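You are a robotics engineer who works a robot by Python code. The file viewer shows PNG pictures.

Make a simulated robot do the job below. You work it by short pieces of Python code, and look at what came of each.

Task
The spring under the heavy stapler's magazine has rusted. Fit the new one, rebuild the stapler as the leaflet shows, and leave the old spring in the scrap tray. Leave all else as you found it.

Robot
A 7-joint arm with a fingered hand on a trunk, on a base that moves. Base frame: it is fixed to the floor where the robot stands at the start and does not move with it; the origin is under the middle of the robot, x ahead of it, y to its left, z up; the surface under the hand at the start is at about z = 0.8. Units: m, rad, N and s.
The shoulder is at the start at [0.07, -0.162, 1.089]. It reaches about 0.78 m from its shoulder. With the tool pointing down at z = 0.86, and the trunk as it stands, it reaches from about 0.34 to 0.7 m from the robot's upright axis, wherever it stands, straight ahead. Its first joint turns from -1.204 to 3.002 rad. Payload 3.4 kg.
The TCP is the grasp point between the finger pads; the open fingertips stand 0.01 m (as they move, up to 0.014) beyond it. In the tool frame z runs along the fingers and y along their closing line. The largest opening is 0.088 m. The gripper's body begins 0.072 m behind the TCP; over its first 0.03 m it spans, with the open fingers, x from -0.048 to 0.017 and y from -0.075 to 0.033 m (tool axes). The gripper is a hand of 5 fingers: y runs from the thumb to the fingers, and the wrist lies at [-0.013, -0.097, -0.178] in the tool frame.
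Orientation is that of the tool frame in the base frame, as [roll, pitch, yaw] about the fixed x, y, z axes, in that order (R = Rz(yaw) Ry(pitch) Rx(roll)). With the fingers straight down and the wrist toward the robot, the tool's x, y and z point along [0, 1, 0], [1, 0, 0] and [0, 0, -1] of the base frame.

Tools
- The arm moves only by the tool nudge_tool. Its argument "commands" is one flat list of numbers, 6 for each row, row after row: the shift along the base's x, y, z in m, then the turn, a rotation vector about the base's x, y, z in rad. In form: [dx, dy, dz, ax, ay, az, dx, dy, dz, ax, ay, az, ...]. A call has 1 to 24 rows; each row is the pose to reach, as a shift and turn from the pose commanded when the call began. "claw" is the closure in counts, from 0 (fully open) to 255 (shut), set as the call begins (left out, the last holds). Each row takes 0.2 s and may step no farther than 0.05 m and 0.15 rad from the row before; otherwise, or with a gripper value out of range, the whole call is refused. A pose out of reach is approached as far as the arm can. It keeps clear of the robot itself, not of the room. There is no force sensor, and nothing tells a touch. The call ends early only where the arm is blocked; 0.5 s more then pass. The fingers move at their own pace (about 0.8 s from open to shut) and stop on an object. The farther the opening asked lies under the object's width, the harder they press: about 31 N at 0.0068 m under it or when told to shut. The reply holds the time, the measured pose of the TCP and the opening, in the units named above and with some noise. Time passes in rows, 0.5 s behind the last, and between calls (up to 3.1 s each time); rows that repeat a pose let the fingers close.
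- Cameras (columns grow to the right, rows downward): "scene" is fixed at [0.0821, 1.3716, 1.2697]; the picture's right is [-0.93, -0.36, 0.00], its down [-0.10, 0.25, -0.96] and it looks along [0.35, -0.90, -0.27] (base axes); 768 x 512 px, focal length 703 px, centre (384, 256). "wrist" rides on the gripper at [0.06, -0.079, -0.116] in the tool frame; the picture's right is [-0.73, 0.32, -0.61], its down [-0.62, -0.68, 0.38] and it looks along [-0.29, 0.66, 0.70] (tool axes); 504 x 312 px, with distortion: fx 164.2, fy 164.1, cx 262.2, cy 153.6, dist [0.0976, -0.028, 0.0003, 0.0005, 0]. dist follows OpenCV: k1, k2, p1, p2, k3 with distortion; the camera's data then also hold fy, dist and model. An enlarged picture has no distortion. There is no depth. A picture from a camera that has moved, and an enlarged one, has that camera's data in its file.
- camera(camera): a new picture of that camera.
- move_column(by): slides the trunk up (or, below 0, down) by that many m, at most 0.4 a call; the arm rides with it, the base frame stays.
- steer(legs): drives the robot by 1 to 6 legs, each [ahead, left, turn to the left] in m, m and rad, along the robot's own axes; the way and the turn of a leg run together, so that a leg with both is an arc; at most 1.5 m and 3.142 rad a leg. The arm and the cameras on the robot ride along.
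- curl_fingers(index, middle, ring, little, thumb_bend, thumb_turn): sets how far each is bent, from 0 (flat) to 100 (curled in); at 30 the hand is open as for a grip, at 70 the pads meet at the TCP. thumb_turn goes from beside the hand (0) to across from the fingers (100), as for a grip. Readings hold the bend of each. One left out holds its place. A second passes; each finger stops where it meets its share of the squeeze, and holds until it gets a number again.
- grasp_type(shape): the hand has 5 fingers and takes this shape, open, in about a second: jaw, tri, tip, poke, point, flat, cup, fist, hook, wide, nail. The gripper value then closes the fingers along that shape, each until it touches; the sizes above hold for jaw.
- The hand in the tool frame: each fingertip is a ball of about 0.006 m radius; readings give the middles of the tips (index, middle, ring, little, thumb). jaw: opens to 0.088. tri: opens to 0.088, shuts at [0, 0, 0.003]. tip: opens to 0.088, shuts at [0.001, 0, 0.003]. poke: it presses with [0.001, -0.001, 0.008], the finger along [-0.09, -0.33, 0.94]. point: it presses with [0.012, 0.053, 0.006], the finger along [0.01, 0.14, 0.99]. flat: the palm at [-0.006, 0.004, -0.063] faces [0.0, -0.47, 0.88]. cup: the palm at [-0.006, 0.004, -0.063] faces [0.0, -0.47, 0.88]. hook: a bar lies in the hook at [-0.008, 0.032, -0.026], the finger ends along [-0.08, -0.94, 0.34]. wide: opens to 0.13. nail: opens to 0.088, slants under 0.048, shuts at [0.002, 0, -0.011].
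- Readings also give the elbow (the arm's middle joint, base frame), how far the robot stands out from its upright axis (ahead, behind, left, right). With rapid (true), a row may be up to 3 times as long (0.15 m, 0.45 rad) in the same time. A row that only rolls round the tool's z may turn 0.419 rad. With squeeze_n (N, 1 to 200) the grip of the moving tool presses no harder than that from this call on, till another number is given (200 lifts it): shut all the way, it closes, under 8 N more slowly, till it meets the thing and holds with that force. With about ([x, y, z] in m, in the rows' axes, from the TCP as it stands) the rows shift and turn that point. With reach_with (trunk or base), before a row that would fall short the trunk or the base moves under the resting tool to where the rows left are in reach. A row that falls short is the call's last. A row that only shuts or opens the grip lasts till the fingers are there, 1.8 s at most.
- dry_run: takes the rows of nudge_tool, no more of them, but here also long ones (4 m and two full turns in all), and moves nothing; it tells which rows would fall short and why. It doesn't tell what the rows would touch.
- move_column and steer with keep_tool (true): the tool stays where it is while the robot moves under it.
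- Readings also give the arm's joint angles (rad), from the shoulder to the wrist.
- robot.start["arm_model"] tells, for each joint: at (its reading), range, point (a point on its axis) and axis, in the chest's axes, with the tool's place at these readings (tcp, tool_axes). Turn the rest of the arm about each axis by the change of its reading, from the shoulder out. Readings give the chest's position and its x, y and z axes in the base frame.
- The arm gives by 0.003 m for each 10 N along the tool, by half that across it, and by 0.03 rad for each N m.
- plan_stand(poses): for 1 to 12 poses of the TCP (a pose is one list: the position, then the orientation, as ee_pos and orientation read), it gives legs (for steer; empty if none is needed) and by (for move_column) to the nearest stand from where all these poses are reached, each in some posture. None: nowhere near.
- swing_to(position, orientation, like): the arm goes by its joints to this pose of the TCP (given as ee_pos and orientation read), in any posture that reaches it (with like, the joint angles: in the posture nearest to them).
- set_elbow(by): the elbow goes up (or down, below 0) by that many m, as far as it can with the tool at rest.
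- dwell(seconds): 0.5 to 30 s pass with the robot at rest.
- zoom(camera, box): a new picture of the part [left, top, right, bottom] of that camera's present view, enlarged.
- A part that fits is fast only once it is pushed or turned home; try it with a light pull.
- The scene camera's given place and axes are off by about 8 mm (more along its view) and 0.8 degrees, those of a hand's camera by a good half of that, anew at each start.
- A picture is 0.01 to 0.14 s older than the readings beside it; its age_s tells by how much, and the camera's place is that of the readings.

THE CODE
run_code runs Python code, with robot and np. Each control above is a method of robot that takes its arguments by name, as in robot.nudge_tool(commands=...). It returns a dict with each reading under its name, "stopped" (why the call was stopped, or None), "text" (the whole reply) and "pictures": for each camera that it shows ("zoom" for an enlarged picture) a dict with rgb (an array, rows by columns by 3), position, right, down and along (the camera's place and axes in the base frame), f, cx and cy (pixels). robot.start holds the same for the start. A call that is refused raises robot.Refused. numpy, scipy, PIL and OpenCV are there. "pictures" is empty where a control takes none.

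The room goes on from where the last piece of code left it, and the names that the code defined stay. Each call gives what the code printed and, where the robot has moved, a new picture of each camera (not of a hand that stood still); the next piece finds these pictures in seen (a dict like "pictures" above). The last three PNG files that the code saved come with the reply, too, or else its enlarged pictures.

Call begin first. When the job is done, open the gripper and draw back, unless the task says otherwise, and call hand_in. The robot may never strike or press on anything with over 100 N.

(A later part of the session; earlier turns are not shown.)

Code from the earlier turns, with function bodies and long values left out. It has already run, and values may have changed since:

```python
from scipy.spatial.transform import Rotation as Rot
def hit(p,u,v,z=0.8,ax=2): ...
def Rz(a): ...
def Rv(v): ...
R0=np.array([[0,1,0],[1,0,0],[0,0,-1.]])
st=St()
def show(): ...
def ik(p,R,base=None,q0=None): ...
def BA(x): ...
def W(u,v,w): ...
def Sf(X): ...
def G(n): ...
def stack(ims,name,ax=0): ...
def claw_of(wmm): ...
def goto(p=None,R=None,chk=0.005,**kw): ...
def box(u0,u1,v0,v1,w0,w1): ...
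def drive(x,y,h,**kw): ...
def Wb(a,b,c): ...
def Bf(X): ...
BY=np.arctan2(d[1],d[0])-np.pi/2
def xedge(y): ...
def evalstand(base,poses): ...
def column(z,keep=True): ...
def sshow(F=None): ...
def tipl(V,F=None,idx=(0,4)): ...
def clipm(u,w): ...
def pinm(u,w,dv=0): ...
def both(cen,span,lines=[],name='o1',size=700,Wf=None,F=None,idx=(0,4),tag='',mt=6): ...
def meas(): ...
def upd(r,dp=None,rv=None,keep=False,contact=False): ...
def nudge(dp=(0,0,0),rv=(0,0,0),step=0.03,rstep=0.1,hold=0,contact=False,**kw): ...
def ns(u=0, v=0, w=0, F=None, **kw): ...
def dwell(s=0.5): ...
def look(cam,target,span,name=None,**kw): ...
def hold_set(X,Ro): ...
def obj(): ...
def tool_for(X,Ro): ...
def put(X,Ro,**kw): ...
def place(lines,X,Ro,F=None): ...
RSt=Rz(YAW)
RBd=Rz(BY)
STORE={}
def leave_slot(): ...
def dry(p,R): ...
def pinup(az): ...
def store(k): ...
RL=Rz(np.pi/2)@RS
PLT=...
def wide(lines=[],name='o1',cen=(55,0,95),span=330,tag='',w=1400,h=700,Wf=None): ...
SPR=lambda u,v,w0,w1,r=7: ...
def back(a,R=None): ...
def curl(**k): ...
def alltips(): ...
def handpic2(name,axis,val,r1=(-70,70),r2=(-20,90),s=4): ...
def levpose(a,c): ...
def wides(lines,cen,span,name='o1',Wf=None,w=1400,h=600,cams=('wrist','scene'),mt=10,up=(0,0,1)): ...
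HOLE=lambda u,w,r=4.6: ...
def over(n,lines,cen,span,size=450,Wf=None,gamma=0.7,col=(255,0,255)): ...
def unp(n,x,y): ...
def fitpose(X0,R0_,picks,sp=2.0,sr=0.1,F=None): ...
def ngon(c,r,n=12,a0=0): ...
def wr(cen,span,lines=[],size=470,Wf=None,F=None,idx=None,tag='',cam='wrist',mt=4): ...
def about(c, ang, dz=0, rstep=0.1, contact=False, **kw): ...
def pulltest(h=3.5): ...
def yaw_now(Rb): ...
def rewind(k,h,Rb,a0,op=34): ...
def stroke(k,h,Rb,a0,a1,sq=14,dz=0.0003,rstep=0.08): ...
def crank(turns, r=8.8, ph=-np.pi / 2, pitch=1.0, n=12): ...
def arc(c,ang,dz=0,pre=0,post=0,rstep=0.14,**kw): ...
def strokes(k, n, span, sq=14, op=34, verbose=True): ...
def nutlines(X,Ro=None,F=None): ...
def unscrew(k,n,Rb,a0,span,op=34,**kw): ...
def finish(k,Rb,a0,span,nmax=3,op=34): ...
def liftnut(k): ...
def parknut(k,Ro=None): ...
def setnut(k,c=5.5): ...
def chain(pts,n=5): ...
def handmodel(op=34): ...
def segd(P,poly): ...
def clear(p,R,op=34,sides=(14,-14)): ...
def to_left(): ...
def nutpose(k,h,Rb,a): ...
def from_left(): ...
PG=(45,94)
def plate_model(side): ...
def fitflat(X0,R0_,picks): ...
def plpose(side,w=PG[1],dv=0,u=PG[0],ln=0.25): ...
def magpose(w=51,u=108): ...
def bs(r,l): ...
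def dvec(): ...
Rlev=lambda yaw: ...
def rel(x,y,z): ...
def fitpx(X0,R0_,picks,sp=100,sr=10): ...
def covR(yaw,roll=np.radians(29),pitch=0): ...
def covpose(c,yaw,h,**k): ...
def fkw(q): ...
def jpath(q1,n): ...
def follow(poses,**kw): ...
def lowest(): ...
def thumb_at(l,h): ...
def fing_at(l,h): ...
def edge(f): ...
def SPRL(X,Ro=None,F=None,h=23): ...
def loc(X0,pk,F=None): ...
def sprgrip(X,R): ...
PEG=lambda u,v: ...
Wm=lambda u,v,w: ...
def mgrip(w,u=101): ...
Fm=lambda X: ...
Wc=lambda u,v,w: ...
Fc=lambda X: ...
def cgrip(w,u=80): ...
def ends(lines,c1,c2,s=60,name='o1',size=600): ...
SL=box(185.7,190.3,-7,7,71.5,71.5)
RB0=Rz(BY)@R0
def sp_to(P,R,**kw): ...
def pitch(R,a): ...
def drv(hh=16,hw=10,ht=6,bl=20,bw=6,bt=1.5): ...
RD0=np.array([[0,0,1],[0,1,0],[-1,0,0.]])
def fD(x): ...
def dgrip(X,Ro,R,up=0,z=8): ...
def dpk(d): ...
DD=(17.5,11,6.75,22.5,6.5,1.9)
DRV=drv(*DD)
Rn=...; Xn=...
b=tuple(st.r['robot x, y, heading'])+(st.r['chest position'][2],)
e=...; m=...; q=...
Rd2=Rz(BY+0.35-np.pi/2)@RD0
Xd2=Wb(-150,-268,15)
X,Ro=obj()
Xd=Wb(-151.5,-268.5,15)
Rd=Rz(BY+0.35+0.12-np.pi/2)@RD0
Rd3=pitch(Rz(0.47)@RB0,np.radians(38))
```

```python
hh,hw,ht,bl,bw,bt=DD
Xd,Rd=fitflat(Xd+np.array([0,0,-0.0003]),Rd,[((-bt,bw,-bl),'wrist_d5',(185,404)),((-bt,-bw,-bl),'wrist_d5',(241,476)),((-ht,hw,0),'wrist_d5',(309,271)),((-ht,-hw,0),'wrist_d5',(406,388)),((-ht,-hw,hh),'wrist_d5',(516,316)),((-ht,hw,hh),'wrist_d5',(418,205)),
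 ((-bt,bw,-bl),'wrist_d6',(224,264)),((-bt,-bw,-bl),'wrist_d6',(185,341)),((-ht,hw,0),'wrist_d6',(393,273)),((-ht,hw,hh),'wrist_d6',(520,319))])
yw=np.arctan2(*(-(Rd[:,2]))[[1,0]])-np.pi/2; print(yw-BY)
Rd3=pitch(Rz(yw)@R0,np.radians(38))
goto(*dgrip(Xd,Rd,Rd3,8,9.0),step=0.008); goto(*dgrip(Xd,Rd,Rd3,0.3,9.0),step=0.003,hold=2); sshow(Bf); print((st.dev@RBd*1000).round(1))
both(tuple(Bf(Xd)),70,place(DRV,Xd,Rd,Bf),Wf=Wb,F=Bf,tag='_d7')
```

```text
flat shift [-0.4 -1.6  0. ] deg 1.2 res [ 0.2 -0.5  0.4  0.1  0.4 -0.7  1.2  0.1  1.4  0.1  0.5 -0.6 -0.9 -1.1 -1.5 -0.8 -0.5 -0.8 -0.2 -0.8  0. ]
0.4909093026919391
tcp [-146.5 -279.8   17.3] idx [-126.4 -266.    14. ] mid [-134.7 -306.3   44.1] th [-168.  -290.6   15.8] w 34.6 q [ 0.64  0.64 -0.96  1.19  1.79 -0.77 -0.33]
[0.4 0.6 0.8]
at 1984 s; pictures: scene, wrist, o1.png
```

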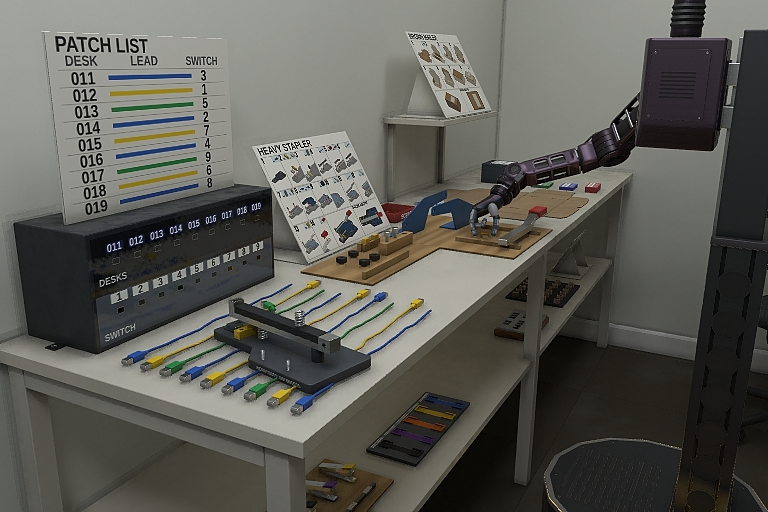

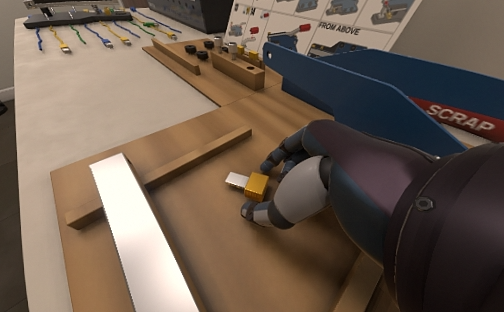

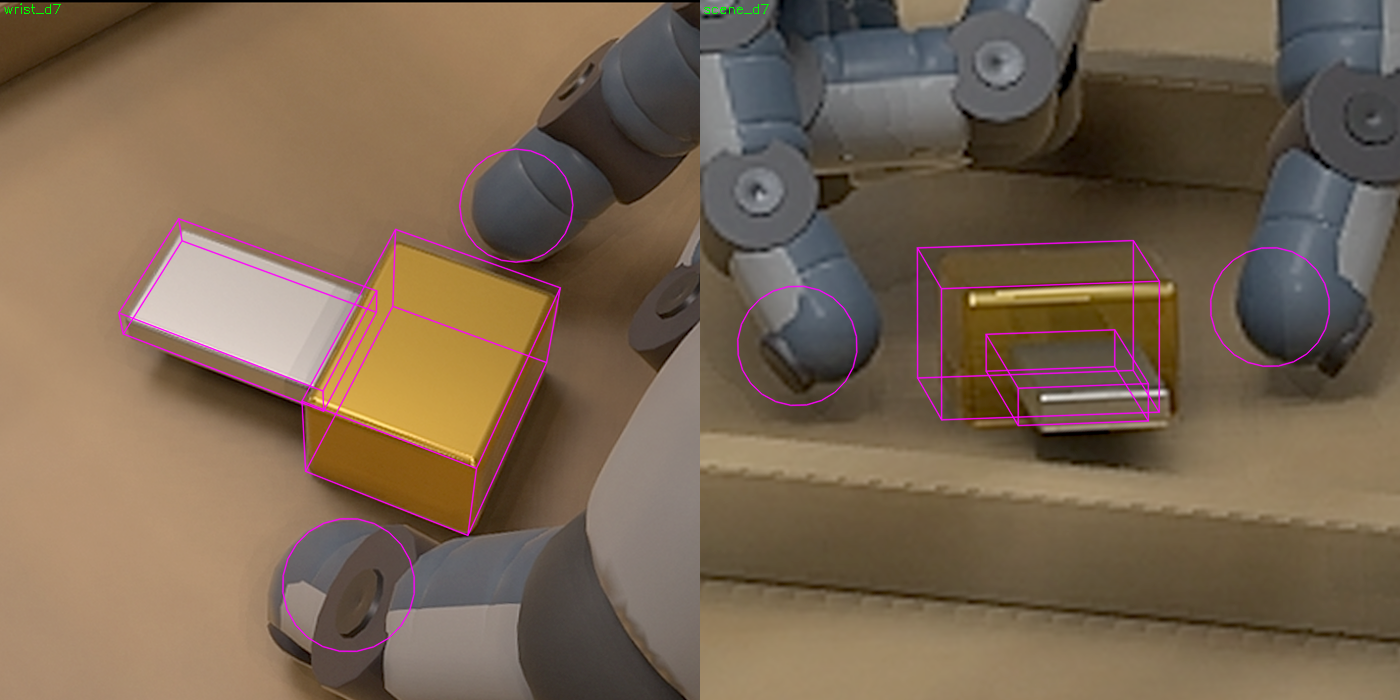

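```python
DD=(17.0,10.5,6.5,22.0,6.1,1.9); DRV=drv(*DD); hh,hw,ht,bl,bw,bt=DD
nudge(claw=claw_of(27),hold=2); nudge(claw=255,squeeze_n=13,hold=4); sshow(Bf); alltips()
hold_set(Xd,Rd)
nudge((0,0,0.006),step=0.002); nudge((0,0,0.02),step=0.01,hold=1)
X,Ro=obj()
both(tuple(Bf(X)),70,place(DRV,X,Ro,Bf),Wf=Wb,F=Bf,tag='_d8')
# target: blade down, width along v; tool like RL
Rdh=None
for s_ in (1,-1):
    Rc_=RSt@np.diag([s_,s_,1]); p,R=tool_for(W(188,0,72),Rc_); print(s_,(RSt.T@R).round(2))
    if (RSt.T@R)[1,1]>0: Rdh=Rc_
b=tuple(st.r['robot x, y, heading'])+(st.r['chest position'][2],)
q=st.q.copy(); pe,Re=tool_for(Wb(-130,-330,130),Rdh); rv=Rot.from_matrix(Re@st.R.T).as_rotvec(); print(np.linalg.norm(rv))
p0=st.p+np.array([0,0,0.09])
for f_ in np.linspace(0,1,7):
    q,e,m=ik(p0+(pe-p0)*f_,Rv(rv*f_)@st.R,b,q); print(q.round(2),round(e,3),round(m,2))
```

```text
tcp [-146.5 -279.8   17.3] idx [-135.  -269.9   15.5] mid [-132.6 -312.    51.2] th [-159.9 -285.6   15.5] w 18.7 q [ 0.64  0.64 -0.96  1.2   1.79 -0.76 -0.33]
[[1.5, 14.8, 3.5], [-6.7, -2.9, -48.2], [-20.9, -6.5, -52.9], [-29.8, -7.0, -57.9], [-0.2, -14.6, 2.2]] [62.0, 100.0, 100.0, 100.0, 63.0, 100.0]
1 [[-0.62  0.    0.79]
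 [ 0.    1.   -0.  ]
 [-0.79 -0.   -0.62]]
-1 [[ 0.62 -0.   -0.79]
 [-0.   -1.    0.  ]
 [-0.79 -0.   -0.62]]
1.7471405030346836
[ 0.81  0.85 -1.03  1.57  1.72 -0.8   0.06] 0.0 0.62
[ 0.87  0.9  -1.12  1.67  1.55 -0.73  0.01] 0.0 0.68
[ 0.91  0.94 -1.18  1.78  1.33 -0.69 -0.02] 0.0 0.73
[ 0.89  0.96 -1.19  1.88  1.08 -0.67 -0.05] 0.0 0.64
[ 0.84  0.99 -1.17  1.96  0.82 -0.65 -0.11] 0.0 0.55
[ 0.75  1.   -1.14  2.02  0.57 -0.62 -0.21] 0.0 0.49
[ 0.64  1.02 -1.09  2.05  0.33 -0.56 -0.31] 0.0 0.47
at 1989 s; pictures: scene, wrist, o1.png
```

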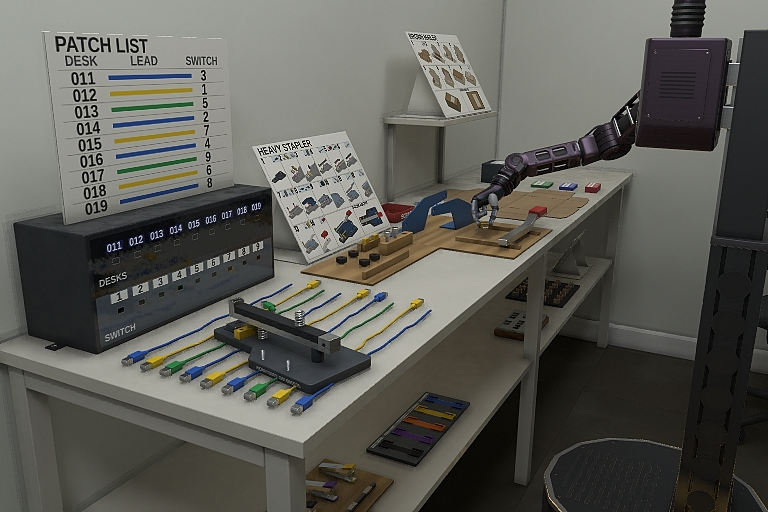

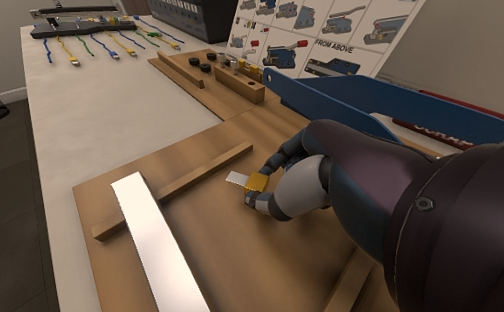

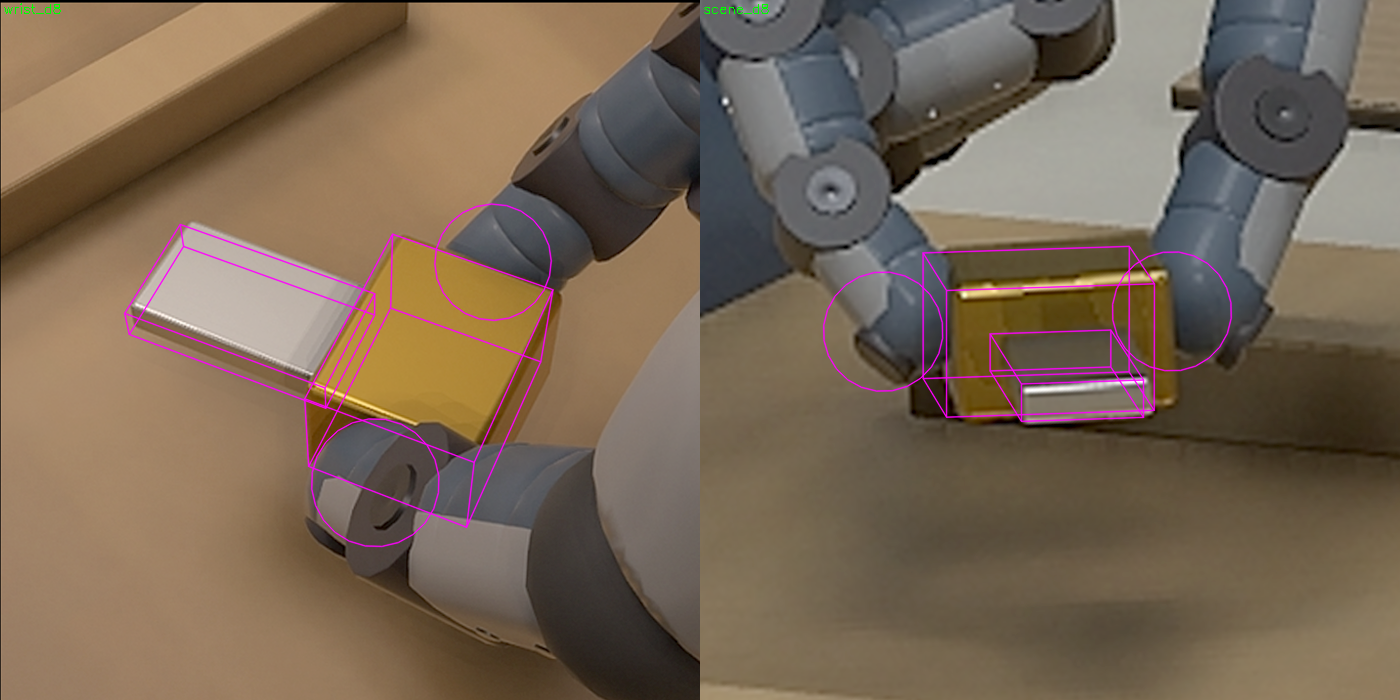

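```python
goto(st.p+np.array([0,0,0.10]),step=0.025)
put(Wb(-120,-330,160),Rdh,step=0.02,rstep=0.08); sshow(Bf); alltips()
p=st.p.copy(); print(p, rel(0.56,-0.2,0.97))
goto(rel(0.55,-0.2,0.98),step=0.03)
column(1.28)
drive(0.125,0.63,-0.14); show()
put(W(188,0,135),Rdh); put(W(188,0,103),Rdh,step=0.012,hold=1); sshow()
X,Ro=obj()
both((188,0,92),80,place(DRV,X,Ro)+SL+box(181,195,-11,11,53,71.5),tag='_d9',idx=())
```

```text
tcp [-123.9 -328.7  170.5] idx [-117.9 -315.5  168.3] mid [-157.4 -322.4  206.7] th [-125.4 -342.5  168.9] w 17.1 q [ 0.78  1.02 -1.15  2.07  0.42 -0.62 -0.33]
[[-0.1, 14.2, 3.7], [-7.5, -1.2, -49.1], [-21.2, -3.5, -55.3], [-31.7, -5.4, -59.0], [0.3, -13.8, 2.2]] [62.0, 100.0, 100.0, 100.0, 63.0, 100.0]
[ 0.4769 -0.4989  0.9705] [ 0.5042 -0.5544  0.97  ]
t 2002.5 p [0.6458 0.3641 0.98  ] rpy [-3.14, 0.907, 2.785] w 0.0171 q [ 0.815  1.073 -1.229  1.866  0.543 -0.372 -0.45 ] base [0.1283, 0.6379, -0.134] chest z 1.2769
tcp [185.5   0.  113.7] idx [188.4  14.2 111.5] mid [151.4  -1.2 149.9] th [187.  -13.8 112.1] w 17.1 q [ 0.81  0.81 -1.27  1.52  0.51 -0.27 -0.51]
at 2005 s; pictures: scene, wrist, o1.png
```

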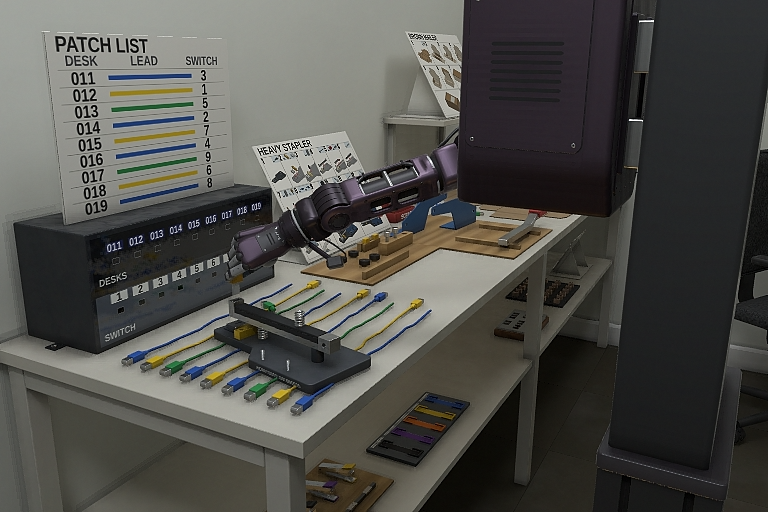

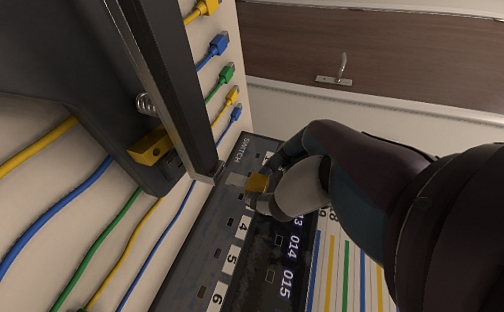

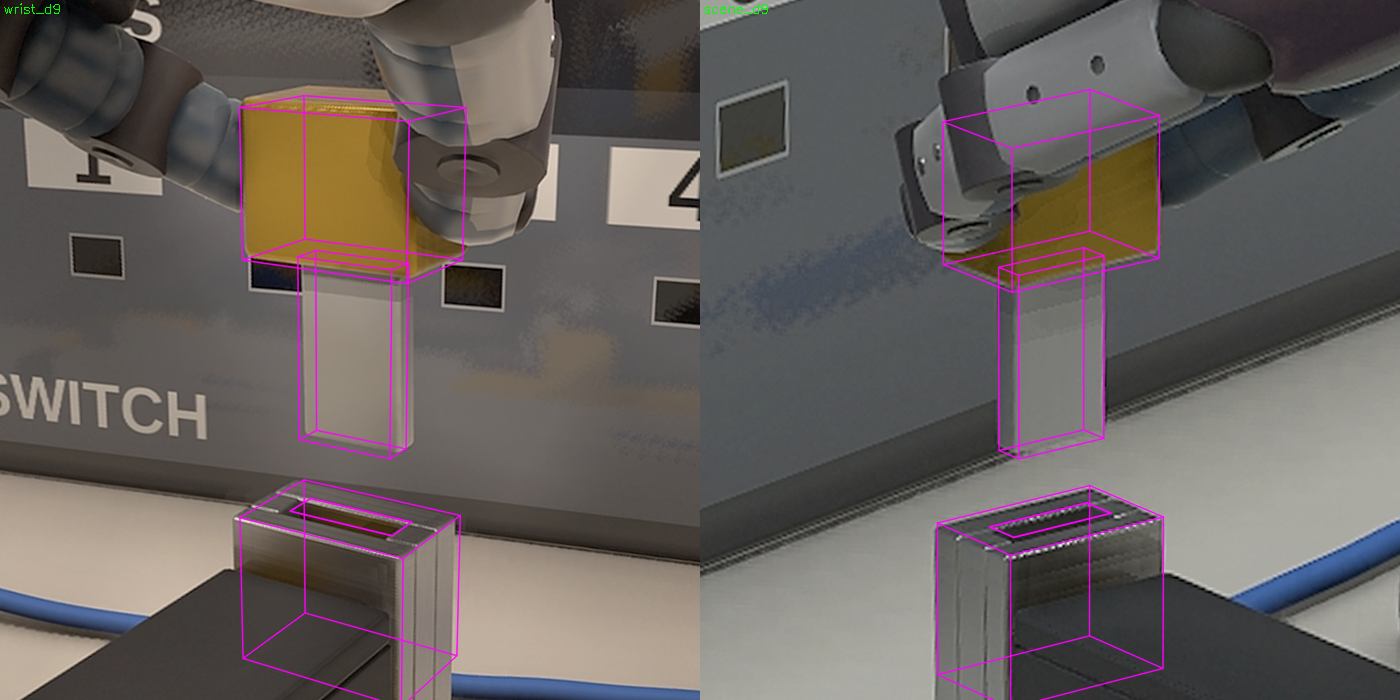

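```python
put(W(188,0.8,95.5),Rdh,step=0.003,hold=2); sshow()
X,Ro=obj()
both((188,0,75),36,place(DRV,X,Ro)+SL+box(181,195,-11,11,53,71.5),tag='_d10',idx=())
stack([over('wrist_d10',[],(188,0,75),36,700),over('scene_d10',[],(188,0,75),36,700)],'o2',1)
```

```text
tcp [185.5   0.7 107.1] idx [188.5  14.9 104.9] mid [151.4  -0.4 143.3] th [187.  -13.1 105.5] w 17.1 q [ 0.79  0.79 -1.26  1.51  0.49 -0.27 -0.5 ]
at 2006 s; pictures: scene, wrist, o1.png, o2.png
```

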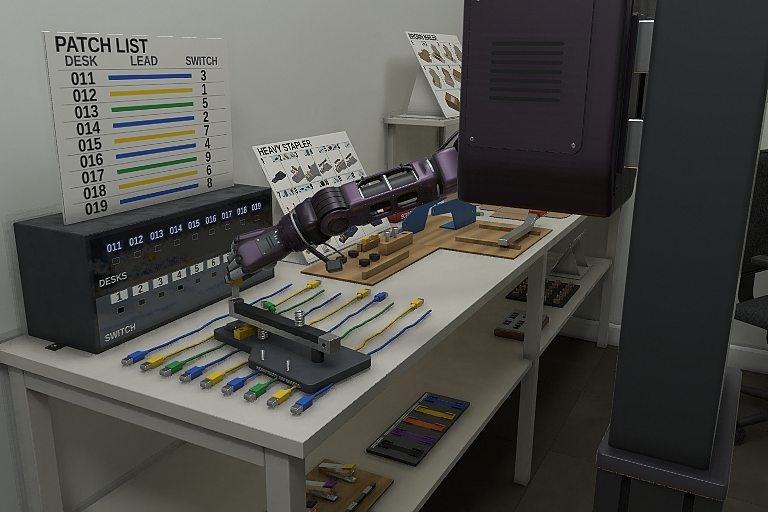

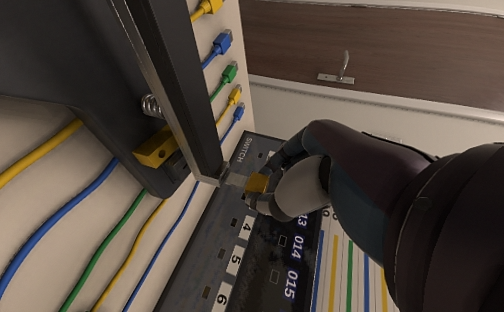

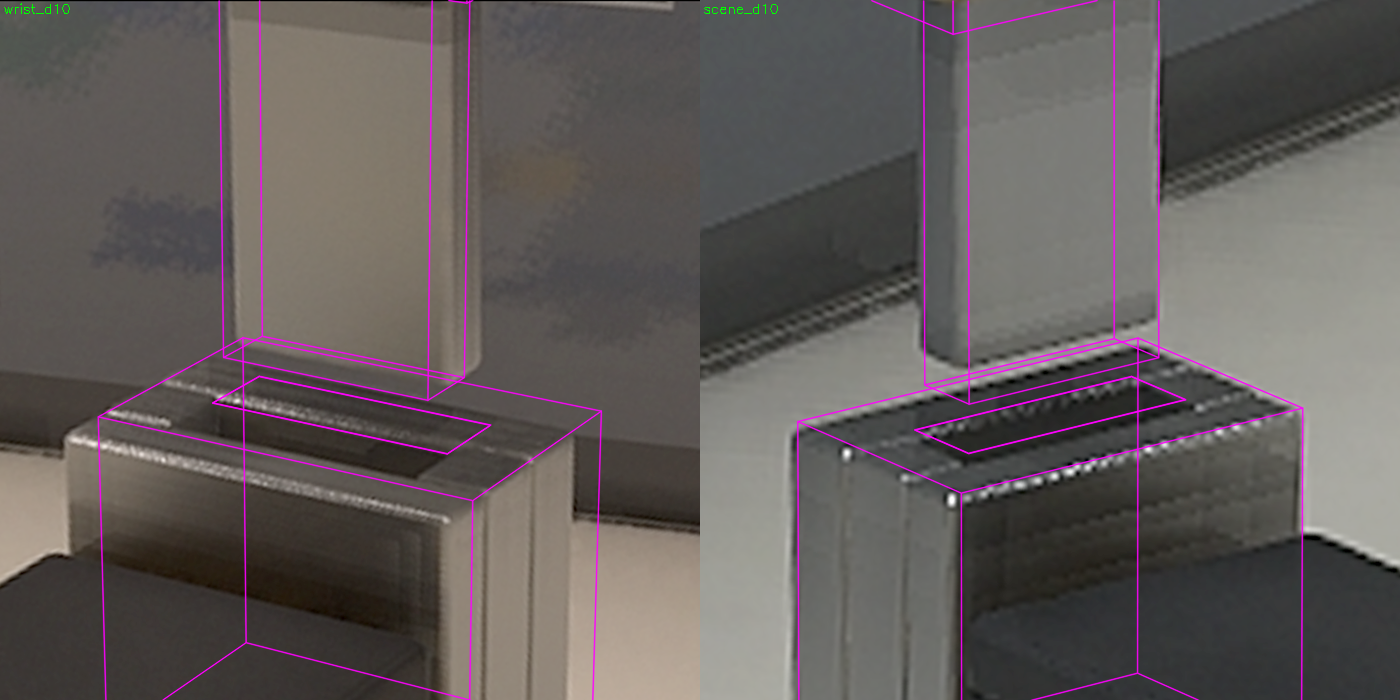

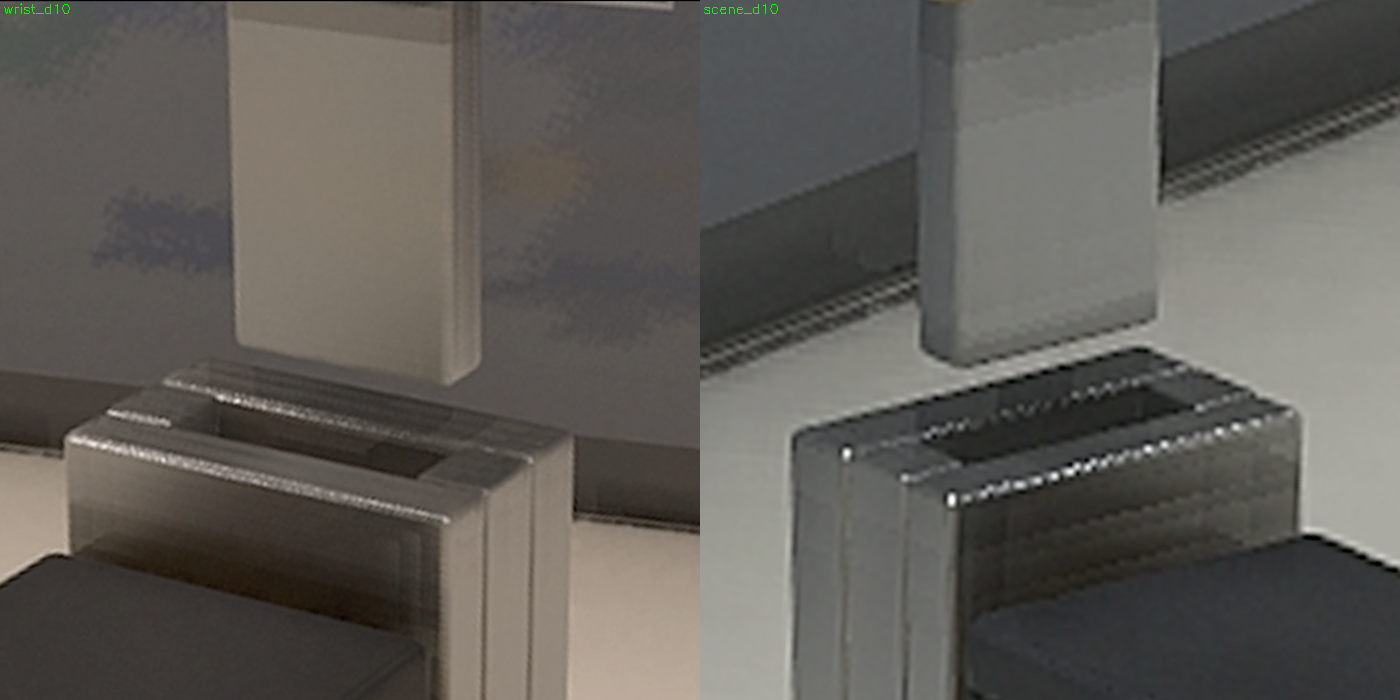

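```python
print(Sf(st.p),Sf(st.pm),st.dev@RSt*1000)
def avg(n=4):
    P=[]
    for i in range(n):
        r=robot.dwell(seconds=0.5); p0,R0_=st.p.copy(),st.R.copy(); upd(r,keep=True,contact=True); P.append(st.pm.copy())
    return np.mean(P,0)
print(Sf(avg(3)),Sf(st.p))
ns(u=-2.6,v=0.9,w=-0.8,step=0.0015,hold=3); print(Sf(st.p),Sf(st.pm))
both((188,0,75),36,[],tag='_d10',idx=())
```

```text
[185.4802   0.7388 107.0709] [185.7249   0.1403 107.9994] [ 0.3641 -0.8907  1.382 ]
[185.6434   0.2375 107.9897] [185.4802   0.7388 107.0709]
[182.844    1.6198 106.4002] [182.7437   1.5674 106.7578]
at 2009 s; pictures: scene, wrist, o1.png
```

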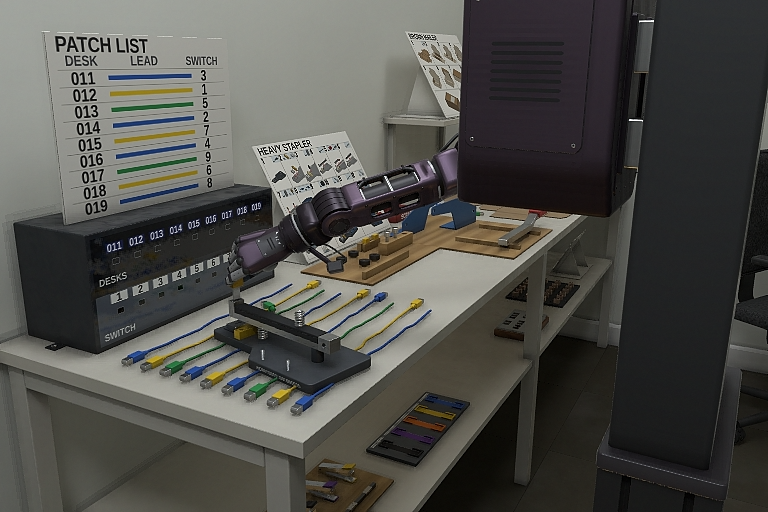

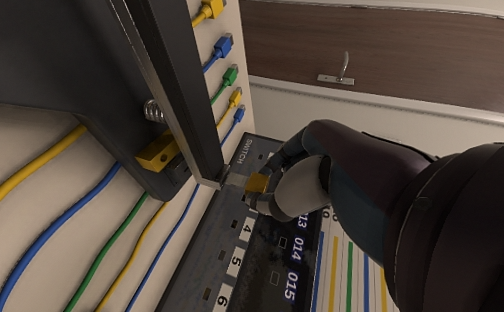

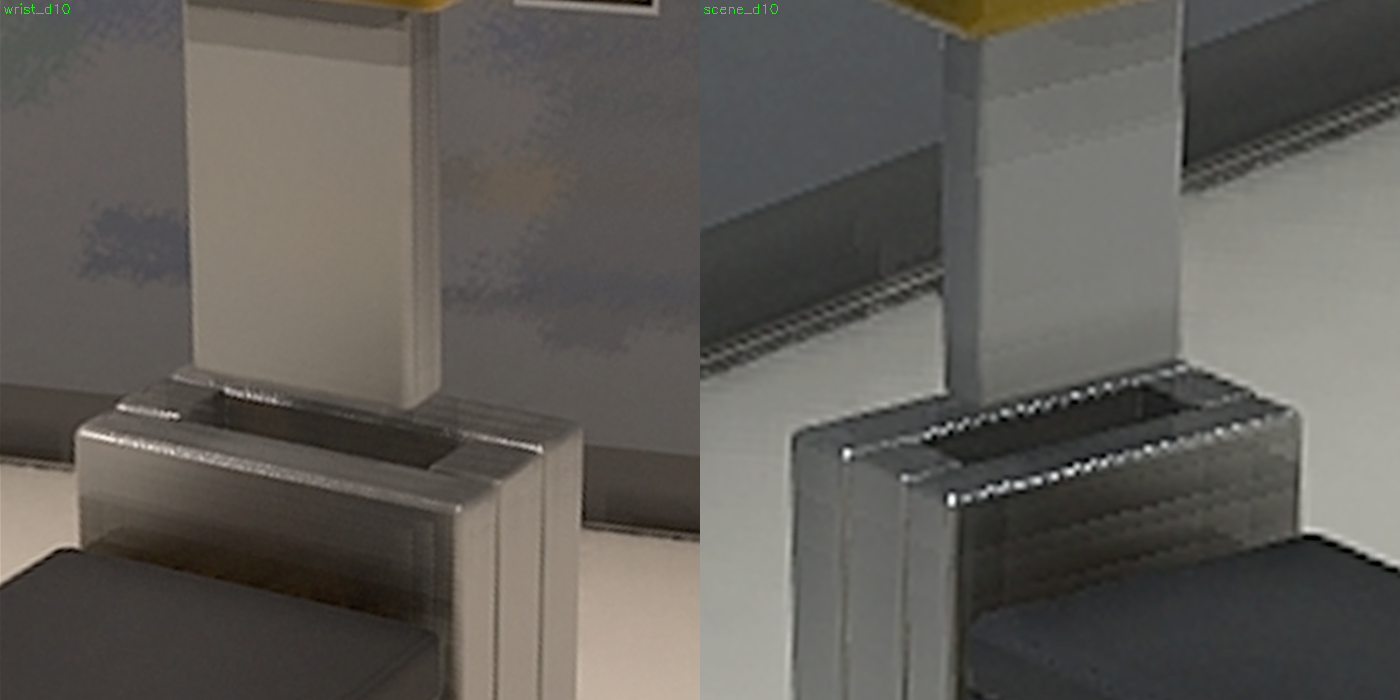

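```python
ns(u=0.6,w=-1.2,step=0.001,hold=2,contact=True)
both((188,0,75),36,[],tag='_d10',idx=(),name='o2')
ns(w=-4.5,step=0.001,hold=2,contact=True); print(st.dev@RSt*1000)
both((188,0,75),36,[],tag='_d11',idx=())
```

```text
[ 0.8242 -0.3599  0.4669]
at 2011 s; pictures: scene, wrist, o2.png, o1.png
```

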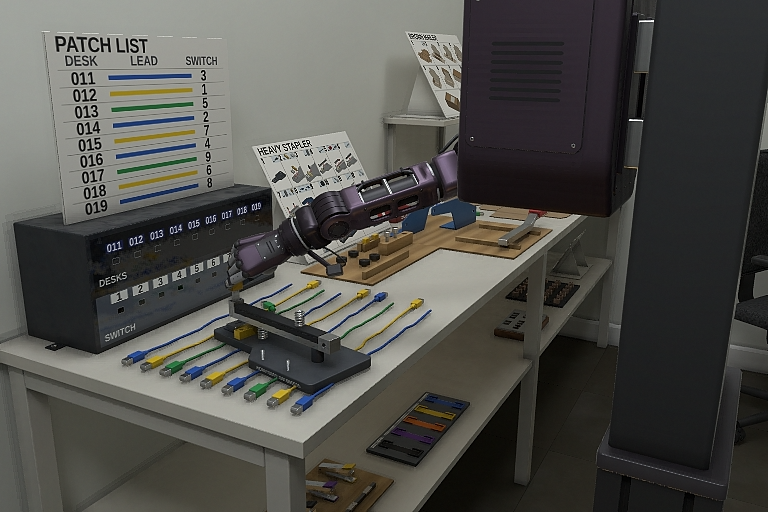

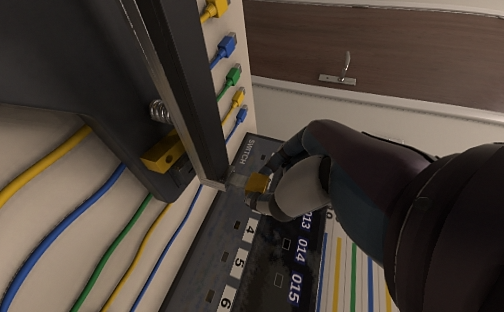

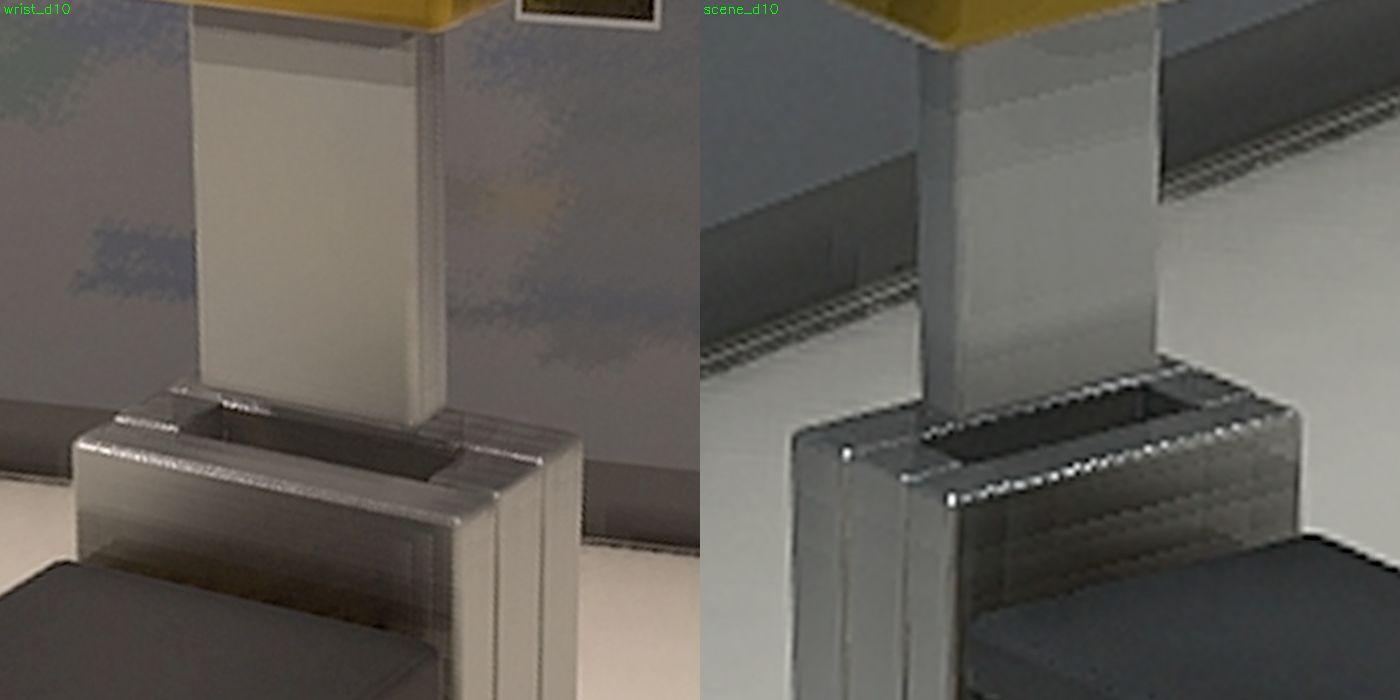

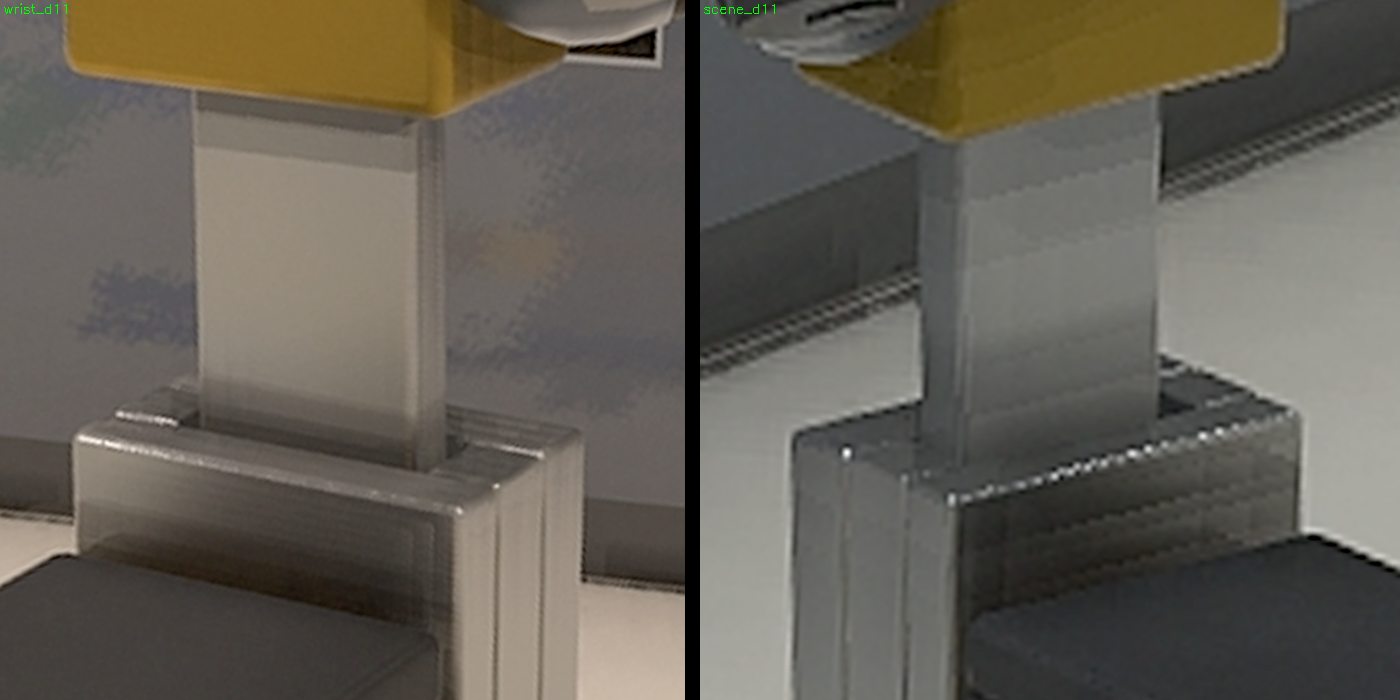

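```python
ns(u=-0.5,v=-0.4,w=-8,step=0.002,hold=1,contact=True); print(st.dev@RSt*1000)
ns(w=-8,step=0.002,hold=1,contact=True); print(st.dev@RSt*1000)
ns(w=-2.5,step=0.001,hold=2,contact=True); print(st.dev@RSt*1000); sshow()
both((188,0,75),50,[],tag='_d11',idx=())
```

```text
[-0.5871  1.0384  0.0727]
[ 0.802  -1.0384  0.5114]
[ 0.4359 -0.4485  0.3807]
tcp [182.9   1.2  82.2] idx [186.   15.4  80. ] mid [148.9   0.2 118.4] th [184.4 -12.6  80.6] w 17.1 q [ 0.74  0.75 -1.24  1.44  0.45 -0.22 -0.51]
at 2015 s; pictures: scene, wrist, o1.png
```

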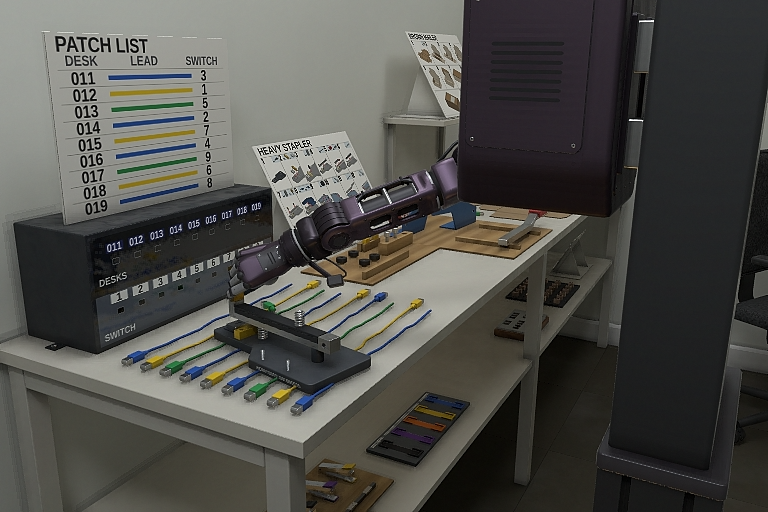

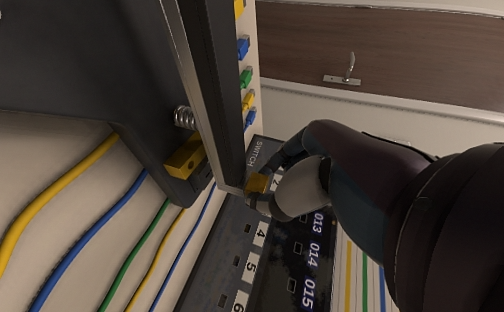

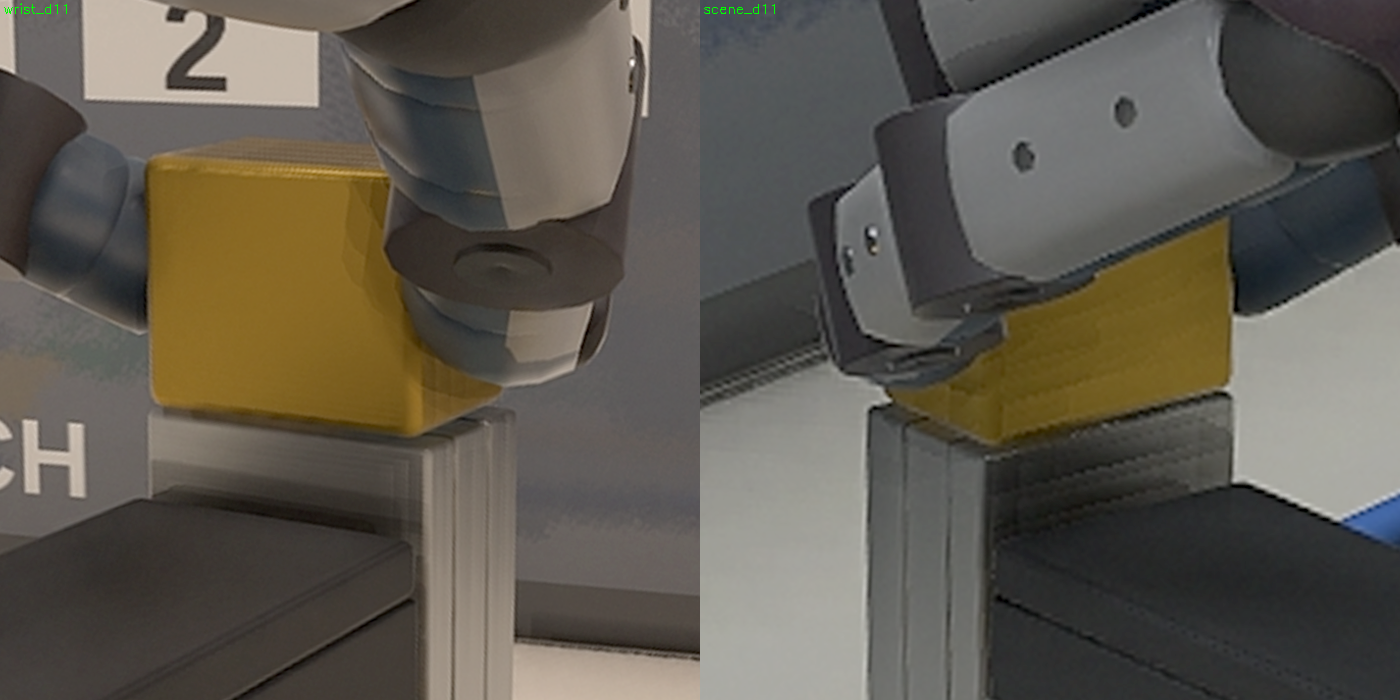

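```python
ns(w=-0.4,step=0.001,hold=1,contact=True)
nudge(claw=claw_of(24),hold=2); nudge(claw=claw_of(38),hold=2)
ns(w=30,u=-5,step=0.005); ns(w=50,u=-30,step=0.02)
goto(W(130,0,190),pitch(RL,-0.3),rstep=0.08); sshow()
ims=[]
for c in ((188,0,72),(32,0,72),(121,0,35)):
    a=wr(c,60,[],size=450,cam='scene',tag='x',mt=6); ims.append(np.concatenate([over('MG2s',[],c,60,450),a],0))
stack(ims,'o1',1)
```

```text
tcp [130.4   1.3 189.2] idx [131.2  25.8 186.5] mid [125.3  -1.4 230.2] th [132.1 -24.8 186.2] w 37.8 q [ 1.15  0.89 -1.35  1.64  1.52 -0.8  -0.82]
at 2023 s; pictures: scene, wrist, o1.png
```

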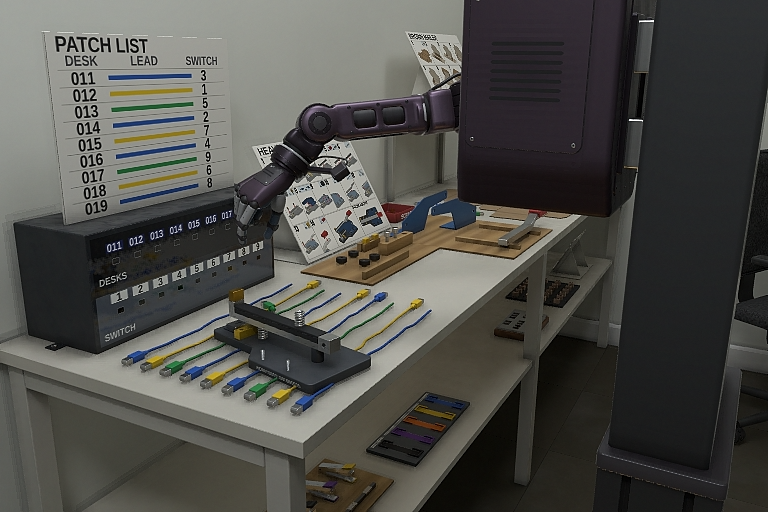

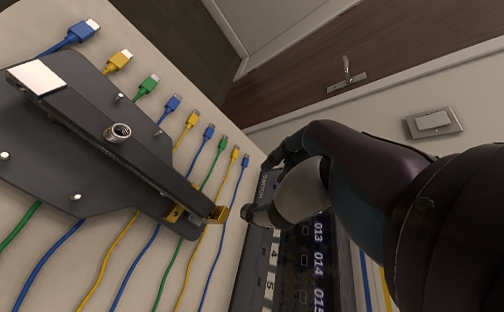

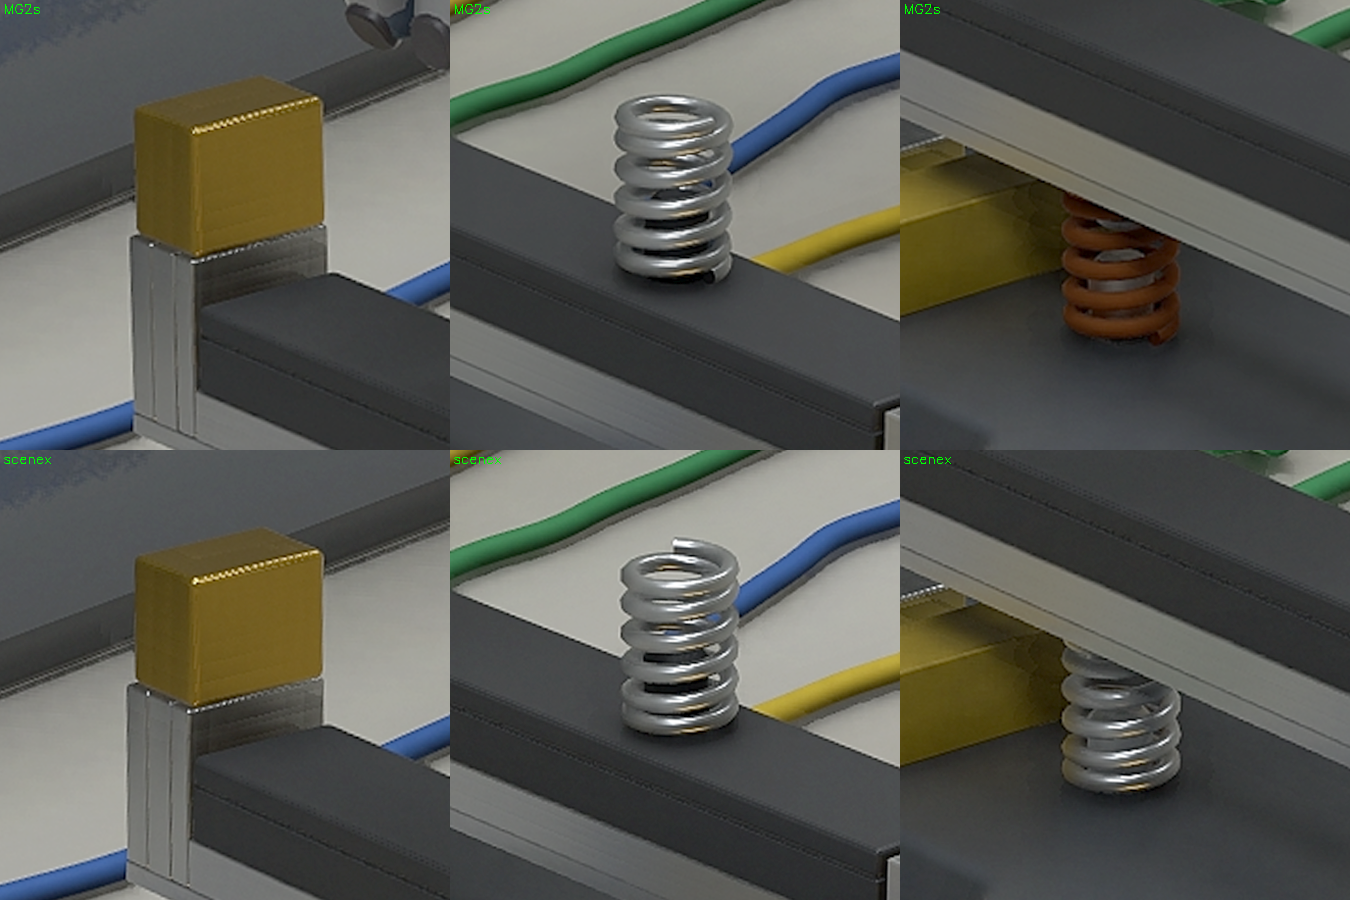

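```python
for k in ('plR','plL'):
    S_=STORE[k]; print(k,S_.keys(),S_['base'],S_['q'].round(2)); X,Ro=S_['rest']; p,R=S_['tool']
    print(' tcp in plate',(Ro.T@(p-X)*1000).round(1)); print((Ro.T@R).round(3))
print(PG,PLT)
for b in [(0.20,0.93,-0.65,1.35),(0.20,0.93,-0.65,1.32),(0.20,0.90,-0.65,1.32),(0.19,0.92,-0.6,1.31),(0.19,0.88,-0.7,1.32),(0.18,0.86,-0.8,1.32),(0.185,0.9,-0.8,1.33),(0.185,0.9,-0.9,1.33)]:
    print(b,round(xedge(b[1])-b[0],3),evalstand(b,[plpose(-1,w) for w in (93,115,150,200)]))
for b in [(0.10,0.64,-0.12,1.33),(0.10,0.64,-0.12,1.28),(0.12,0.6,-0.12,1.28)]:
    print(b,evalstand(b,[plpose(1,w) for w in (93,115,150,200)]))
```

```text
plR dict_keys(['tool', 'obj', 'base', 'q', 'held', 'rest']) [-0.0249, -0.3072, -0.128, 1.2856] [ 1.25  0.53 -1.99  1.46  0.22 -0.95  1.85]
 tcp in plate [ 47.8 -13.8  96.2]
[[ 0.999 -0.032 -0.018]
 [-0.035 -0.972 -0.234]
 [-0.01   0.234 -0.972]]
plL dict_keys(['tool', 'obj', 'base', 'q', 'held', 'rest']) [0.0015, -0.2674, -0.134, 1.2716] [ 1.02  0.4  -1.48  1.17  0.21 -0.79  1.35]
 tcp in plate [43.2 10.5 95.8]
[[-0.999 -0.021 -0.024]
 [-0.027  0.964  0.264]
 [ 0.018  0.265 -0.964]]
(45, 94) [[(-52, -15.5, 23), (-52, -15.5, 66), (65, -15.5, 110), (212, -15.5, 110), (216, -15.5, 105), (216, -15.5, 88), (210, -15.5, 85), (104, -15.5, 75), (73, -15.5, 20)], [(-52, 15.5, 23), (-52, 15.5, 66), (65, 15.5, 110), (212, 15.5, 110), (216, 15.5, 105), (216, 15.5, 88), (210, 15.5, 85), (104, 15.5, 75), (73, 15.5, 20)]]
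(0.2, 0.93, -0.65, 1.35) 0.275 [0.09, 0.06, 0.05, 0.04]
(0.2, 0.93, -0.65, 1.32) 0.275 [0.06, 0.05, 0.04, 0.03]
(0.2, 0.9, -0.65, 1.32) 0.272 [0.04, 0.03, 0.03, 0.0]
(0.19, 0.92, -0.6, 1.31) 0.284 [0.09, 0.04, 0.04, 0.01]
(0.19, 0.88, -0.7, 1.32) 0.279 [0.02, 0.02, 0.02, 0.0]
(0.18, 0.86, -0.8, 1.32) 0.286 [0.0, 0.0, 0.0, 0.0]
(0.185, 0.9, -0.8, 1.33) 0.287 [-0.59, 0.02, 0.01, 0.01]
(0.185, 0.9, -0.9, 1.33) 0.287 [-1.88, -1.0, 0.0, 0.0]
(0.1, 0.64, -0.12, 1.33) [0.53, 0.54, 0.55, 0.54]
(0.1, 0.64, -0.12, 1.28) [0.54, 0.55, 0.54, 0.53]
(0.12, 0.6, -0.12, 1.28) [0.65, 0.65, 0.65, 0.62]
at 2023 s; pictures: none, as the robot has not moved
```

```python
print({k:v for k,v in st.r.items() if k not in ('text','pictures','fingertips')})
ca=np.array([np.cos(-0.1264),np.sin(-0.1264)]); cb=np.array([-ca[1],ca[0]])
Vs=G('scene'); 
c0=hit(Vs,*[0,0]) if False else None
stack([seen['scene']['rgb']],'o1')
```

```text
{'stopped': None, 'time_s': 2022.6, 'ee_pos': [0.6463, 0.4159, 0.9888], 'orientation': [3.138, 0.307, 2.787], 'grip_width': 0.0378, 'shape': 'tip', 'bend': [53.0, 93.0, 95.0, 96.0, 53.0, 100.0], 'joint angles': [1.15, 0.887, -1.349, 1.642, 1.515, -0.799, -0.815], 'elbow': [0.3432, 0.2143, 1.1958], "joints allow a turn about the tool's z of": [1.571, -2.618], 'trunk travel left (down, up)': [-0.764, 0.176], 'robot x, y, heading': [0.1282, 0.6376, -0.134], 'stands out': [0.58, 0.261, 0.261, 0.455], 'chest position': [0.1289, 0.6306, 1.2778], 'chest axes': [[0.9905, -0.1373, -0.001], [0.1373, 0.9905, 0.0017], [0.0007, -0.0018, 1.0]]}
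at 2023 s; pictures: o1.png
```

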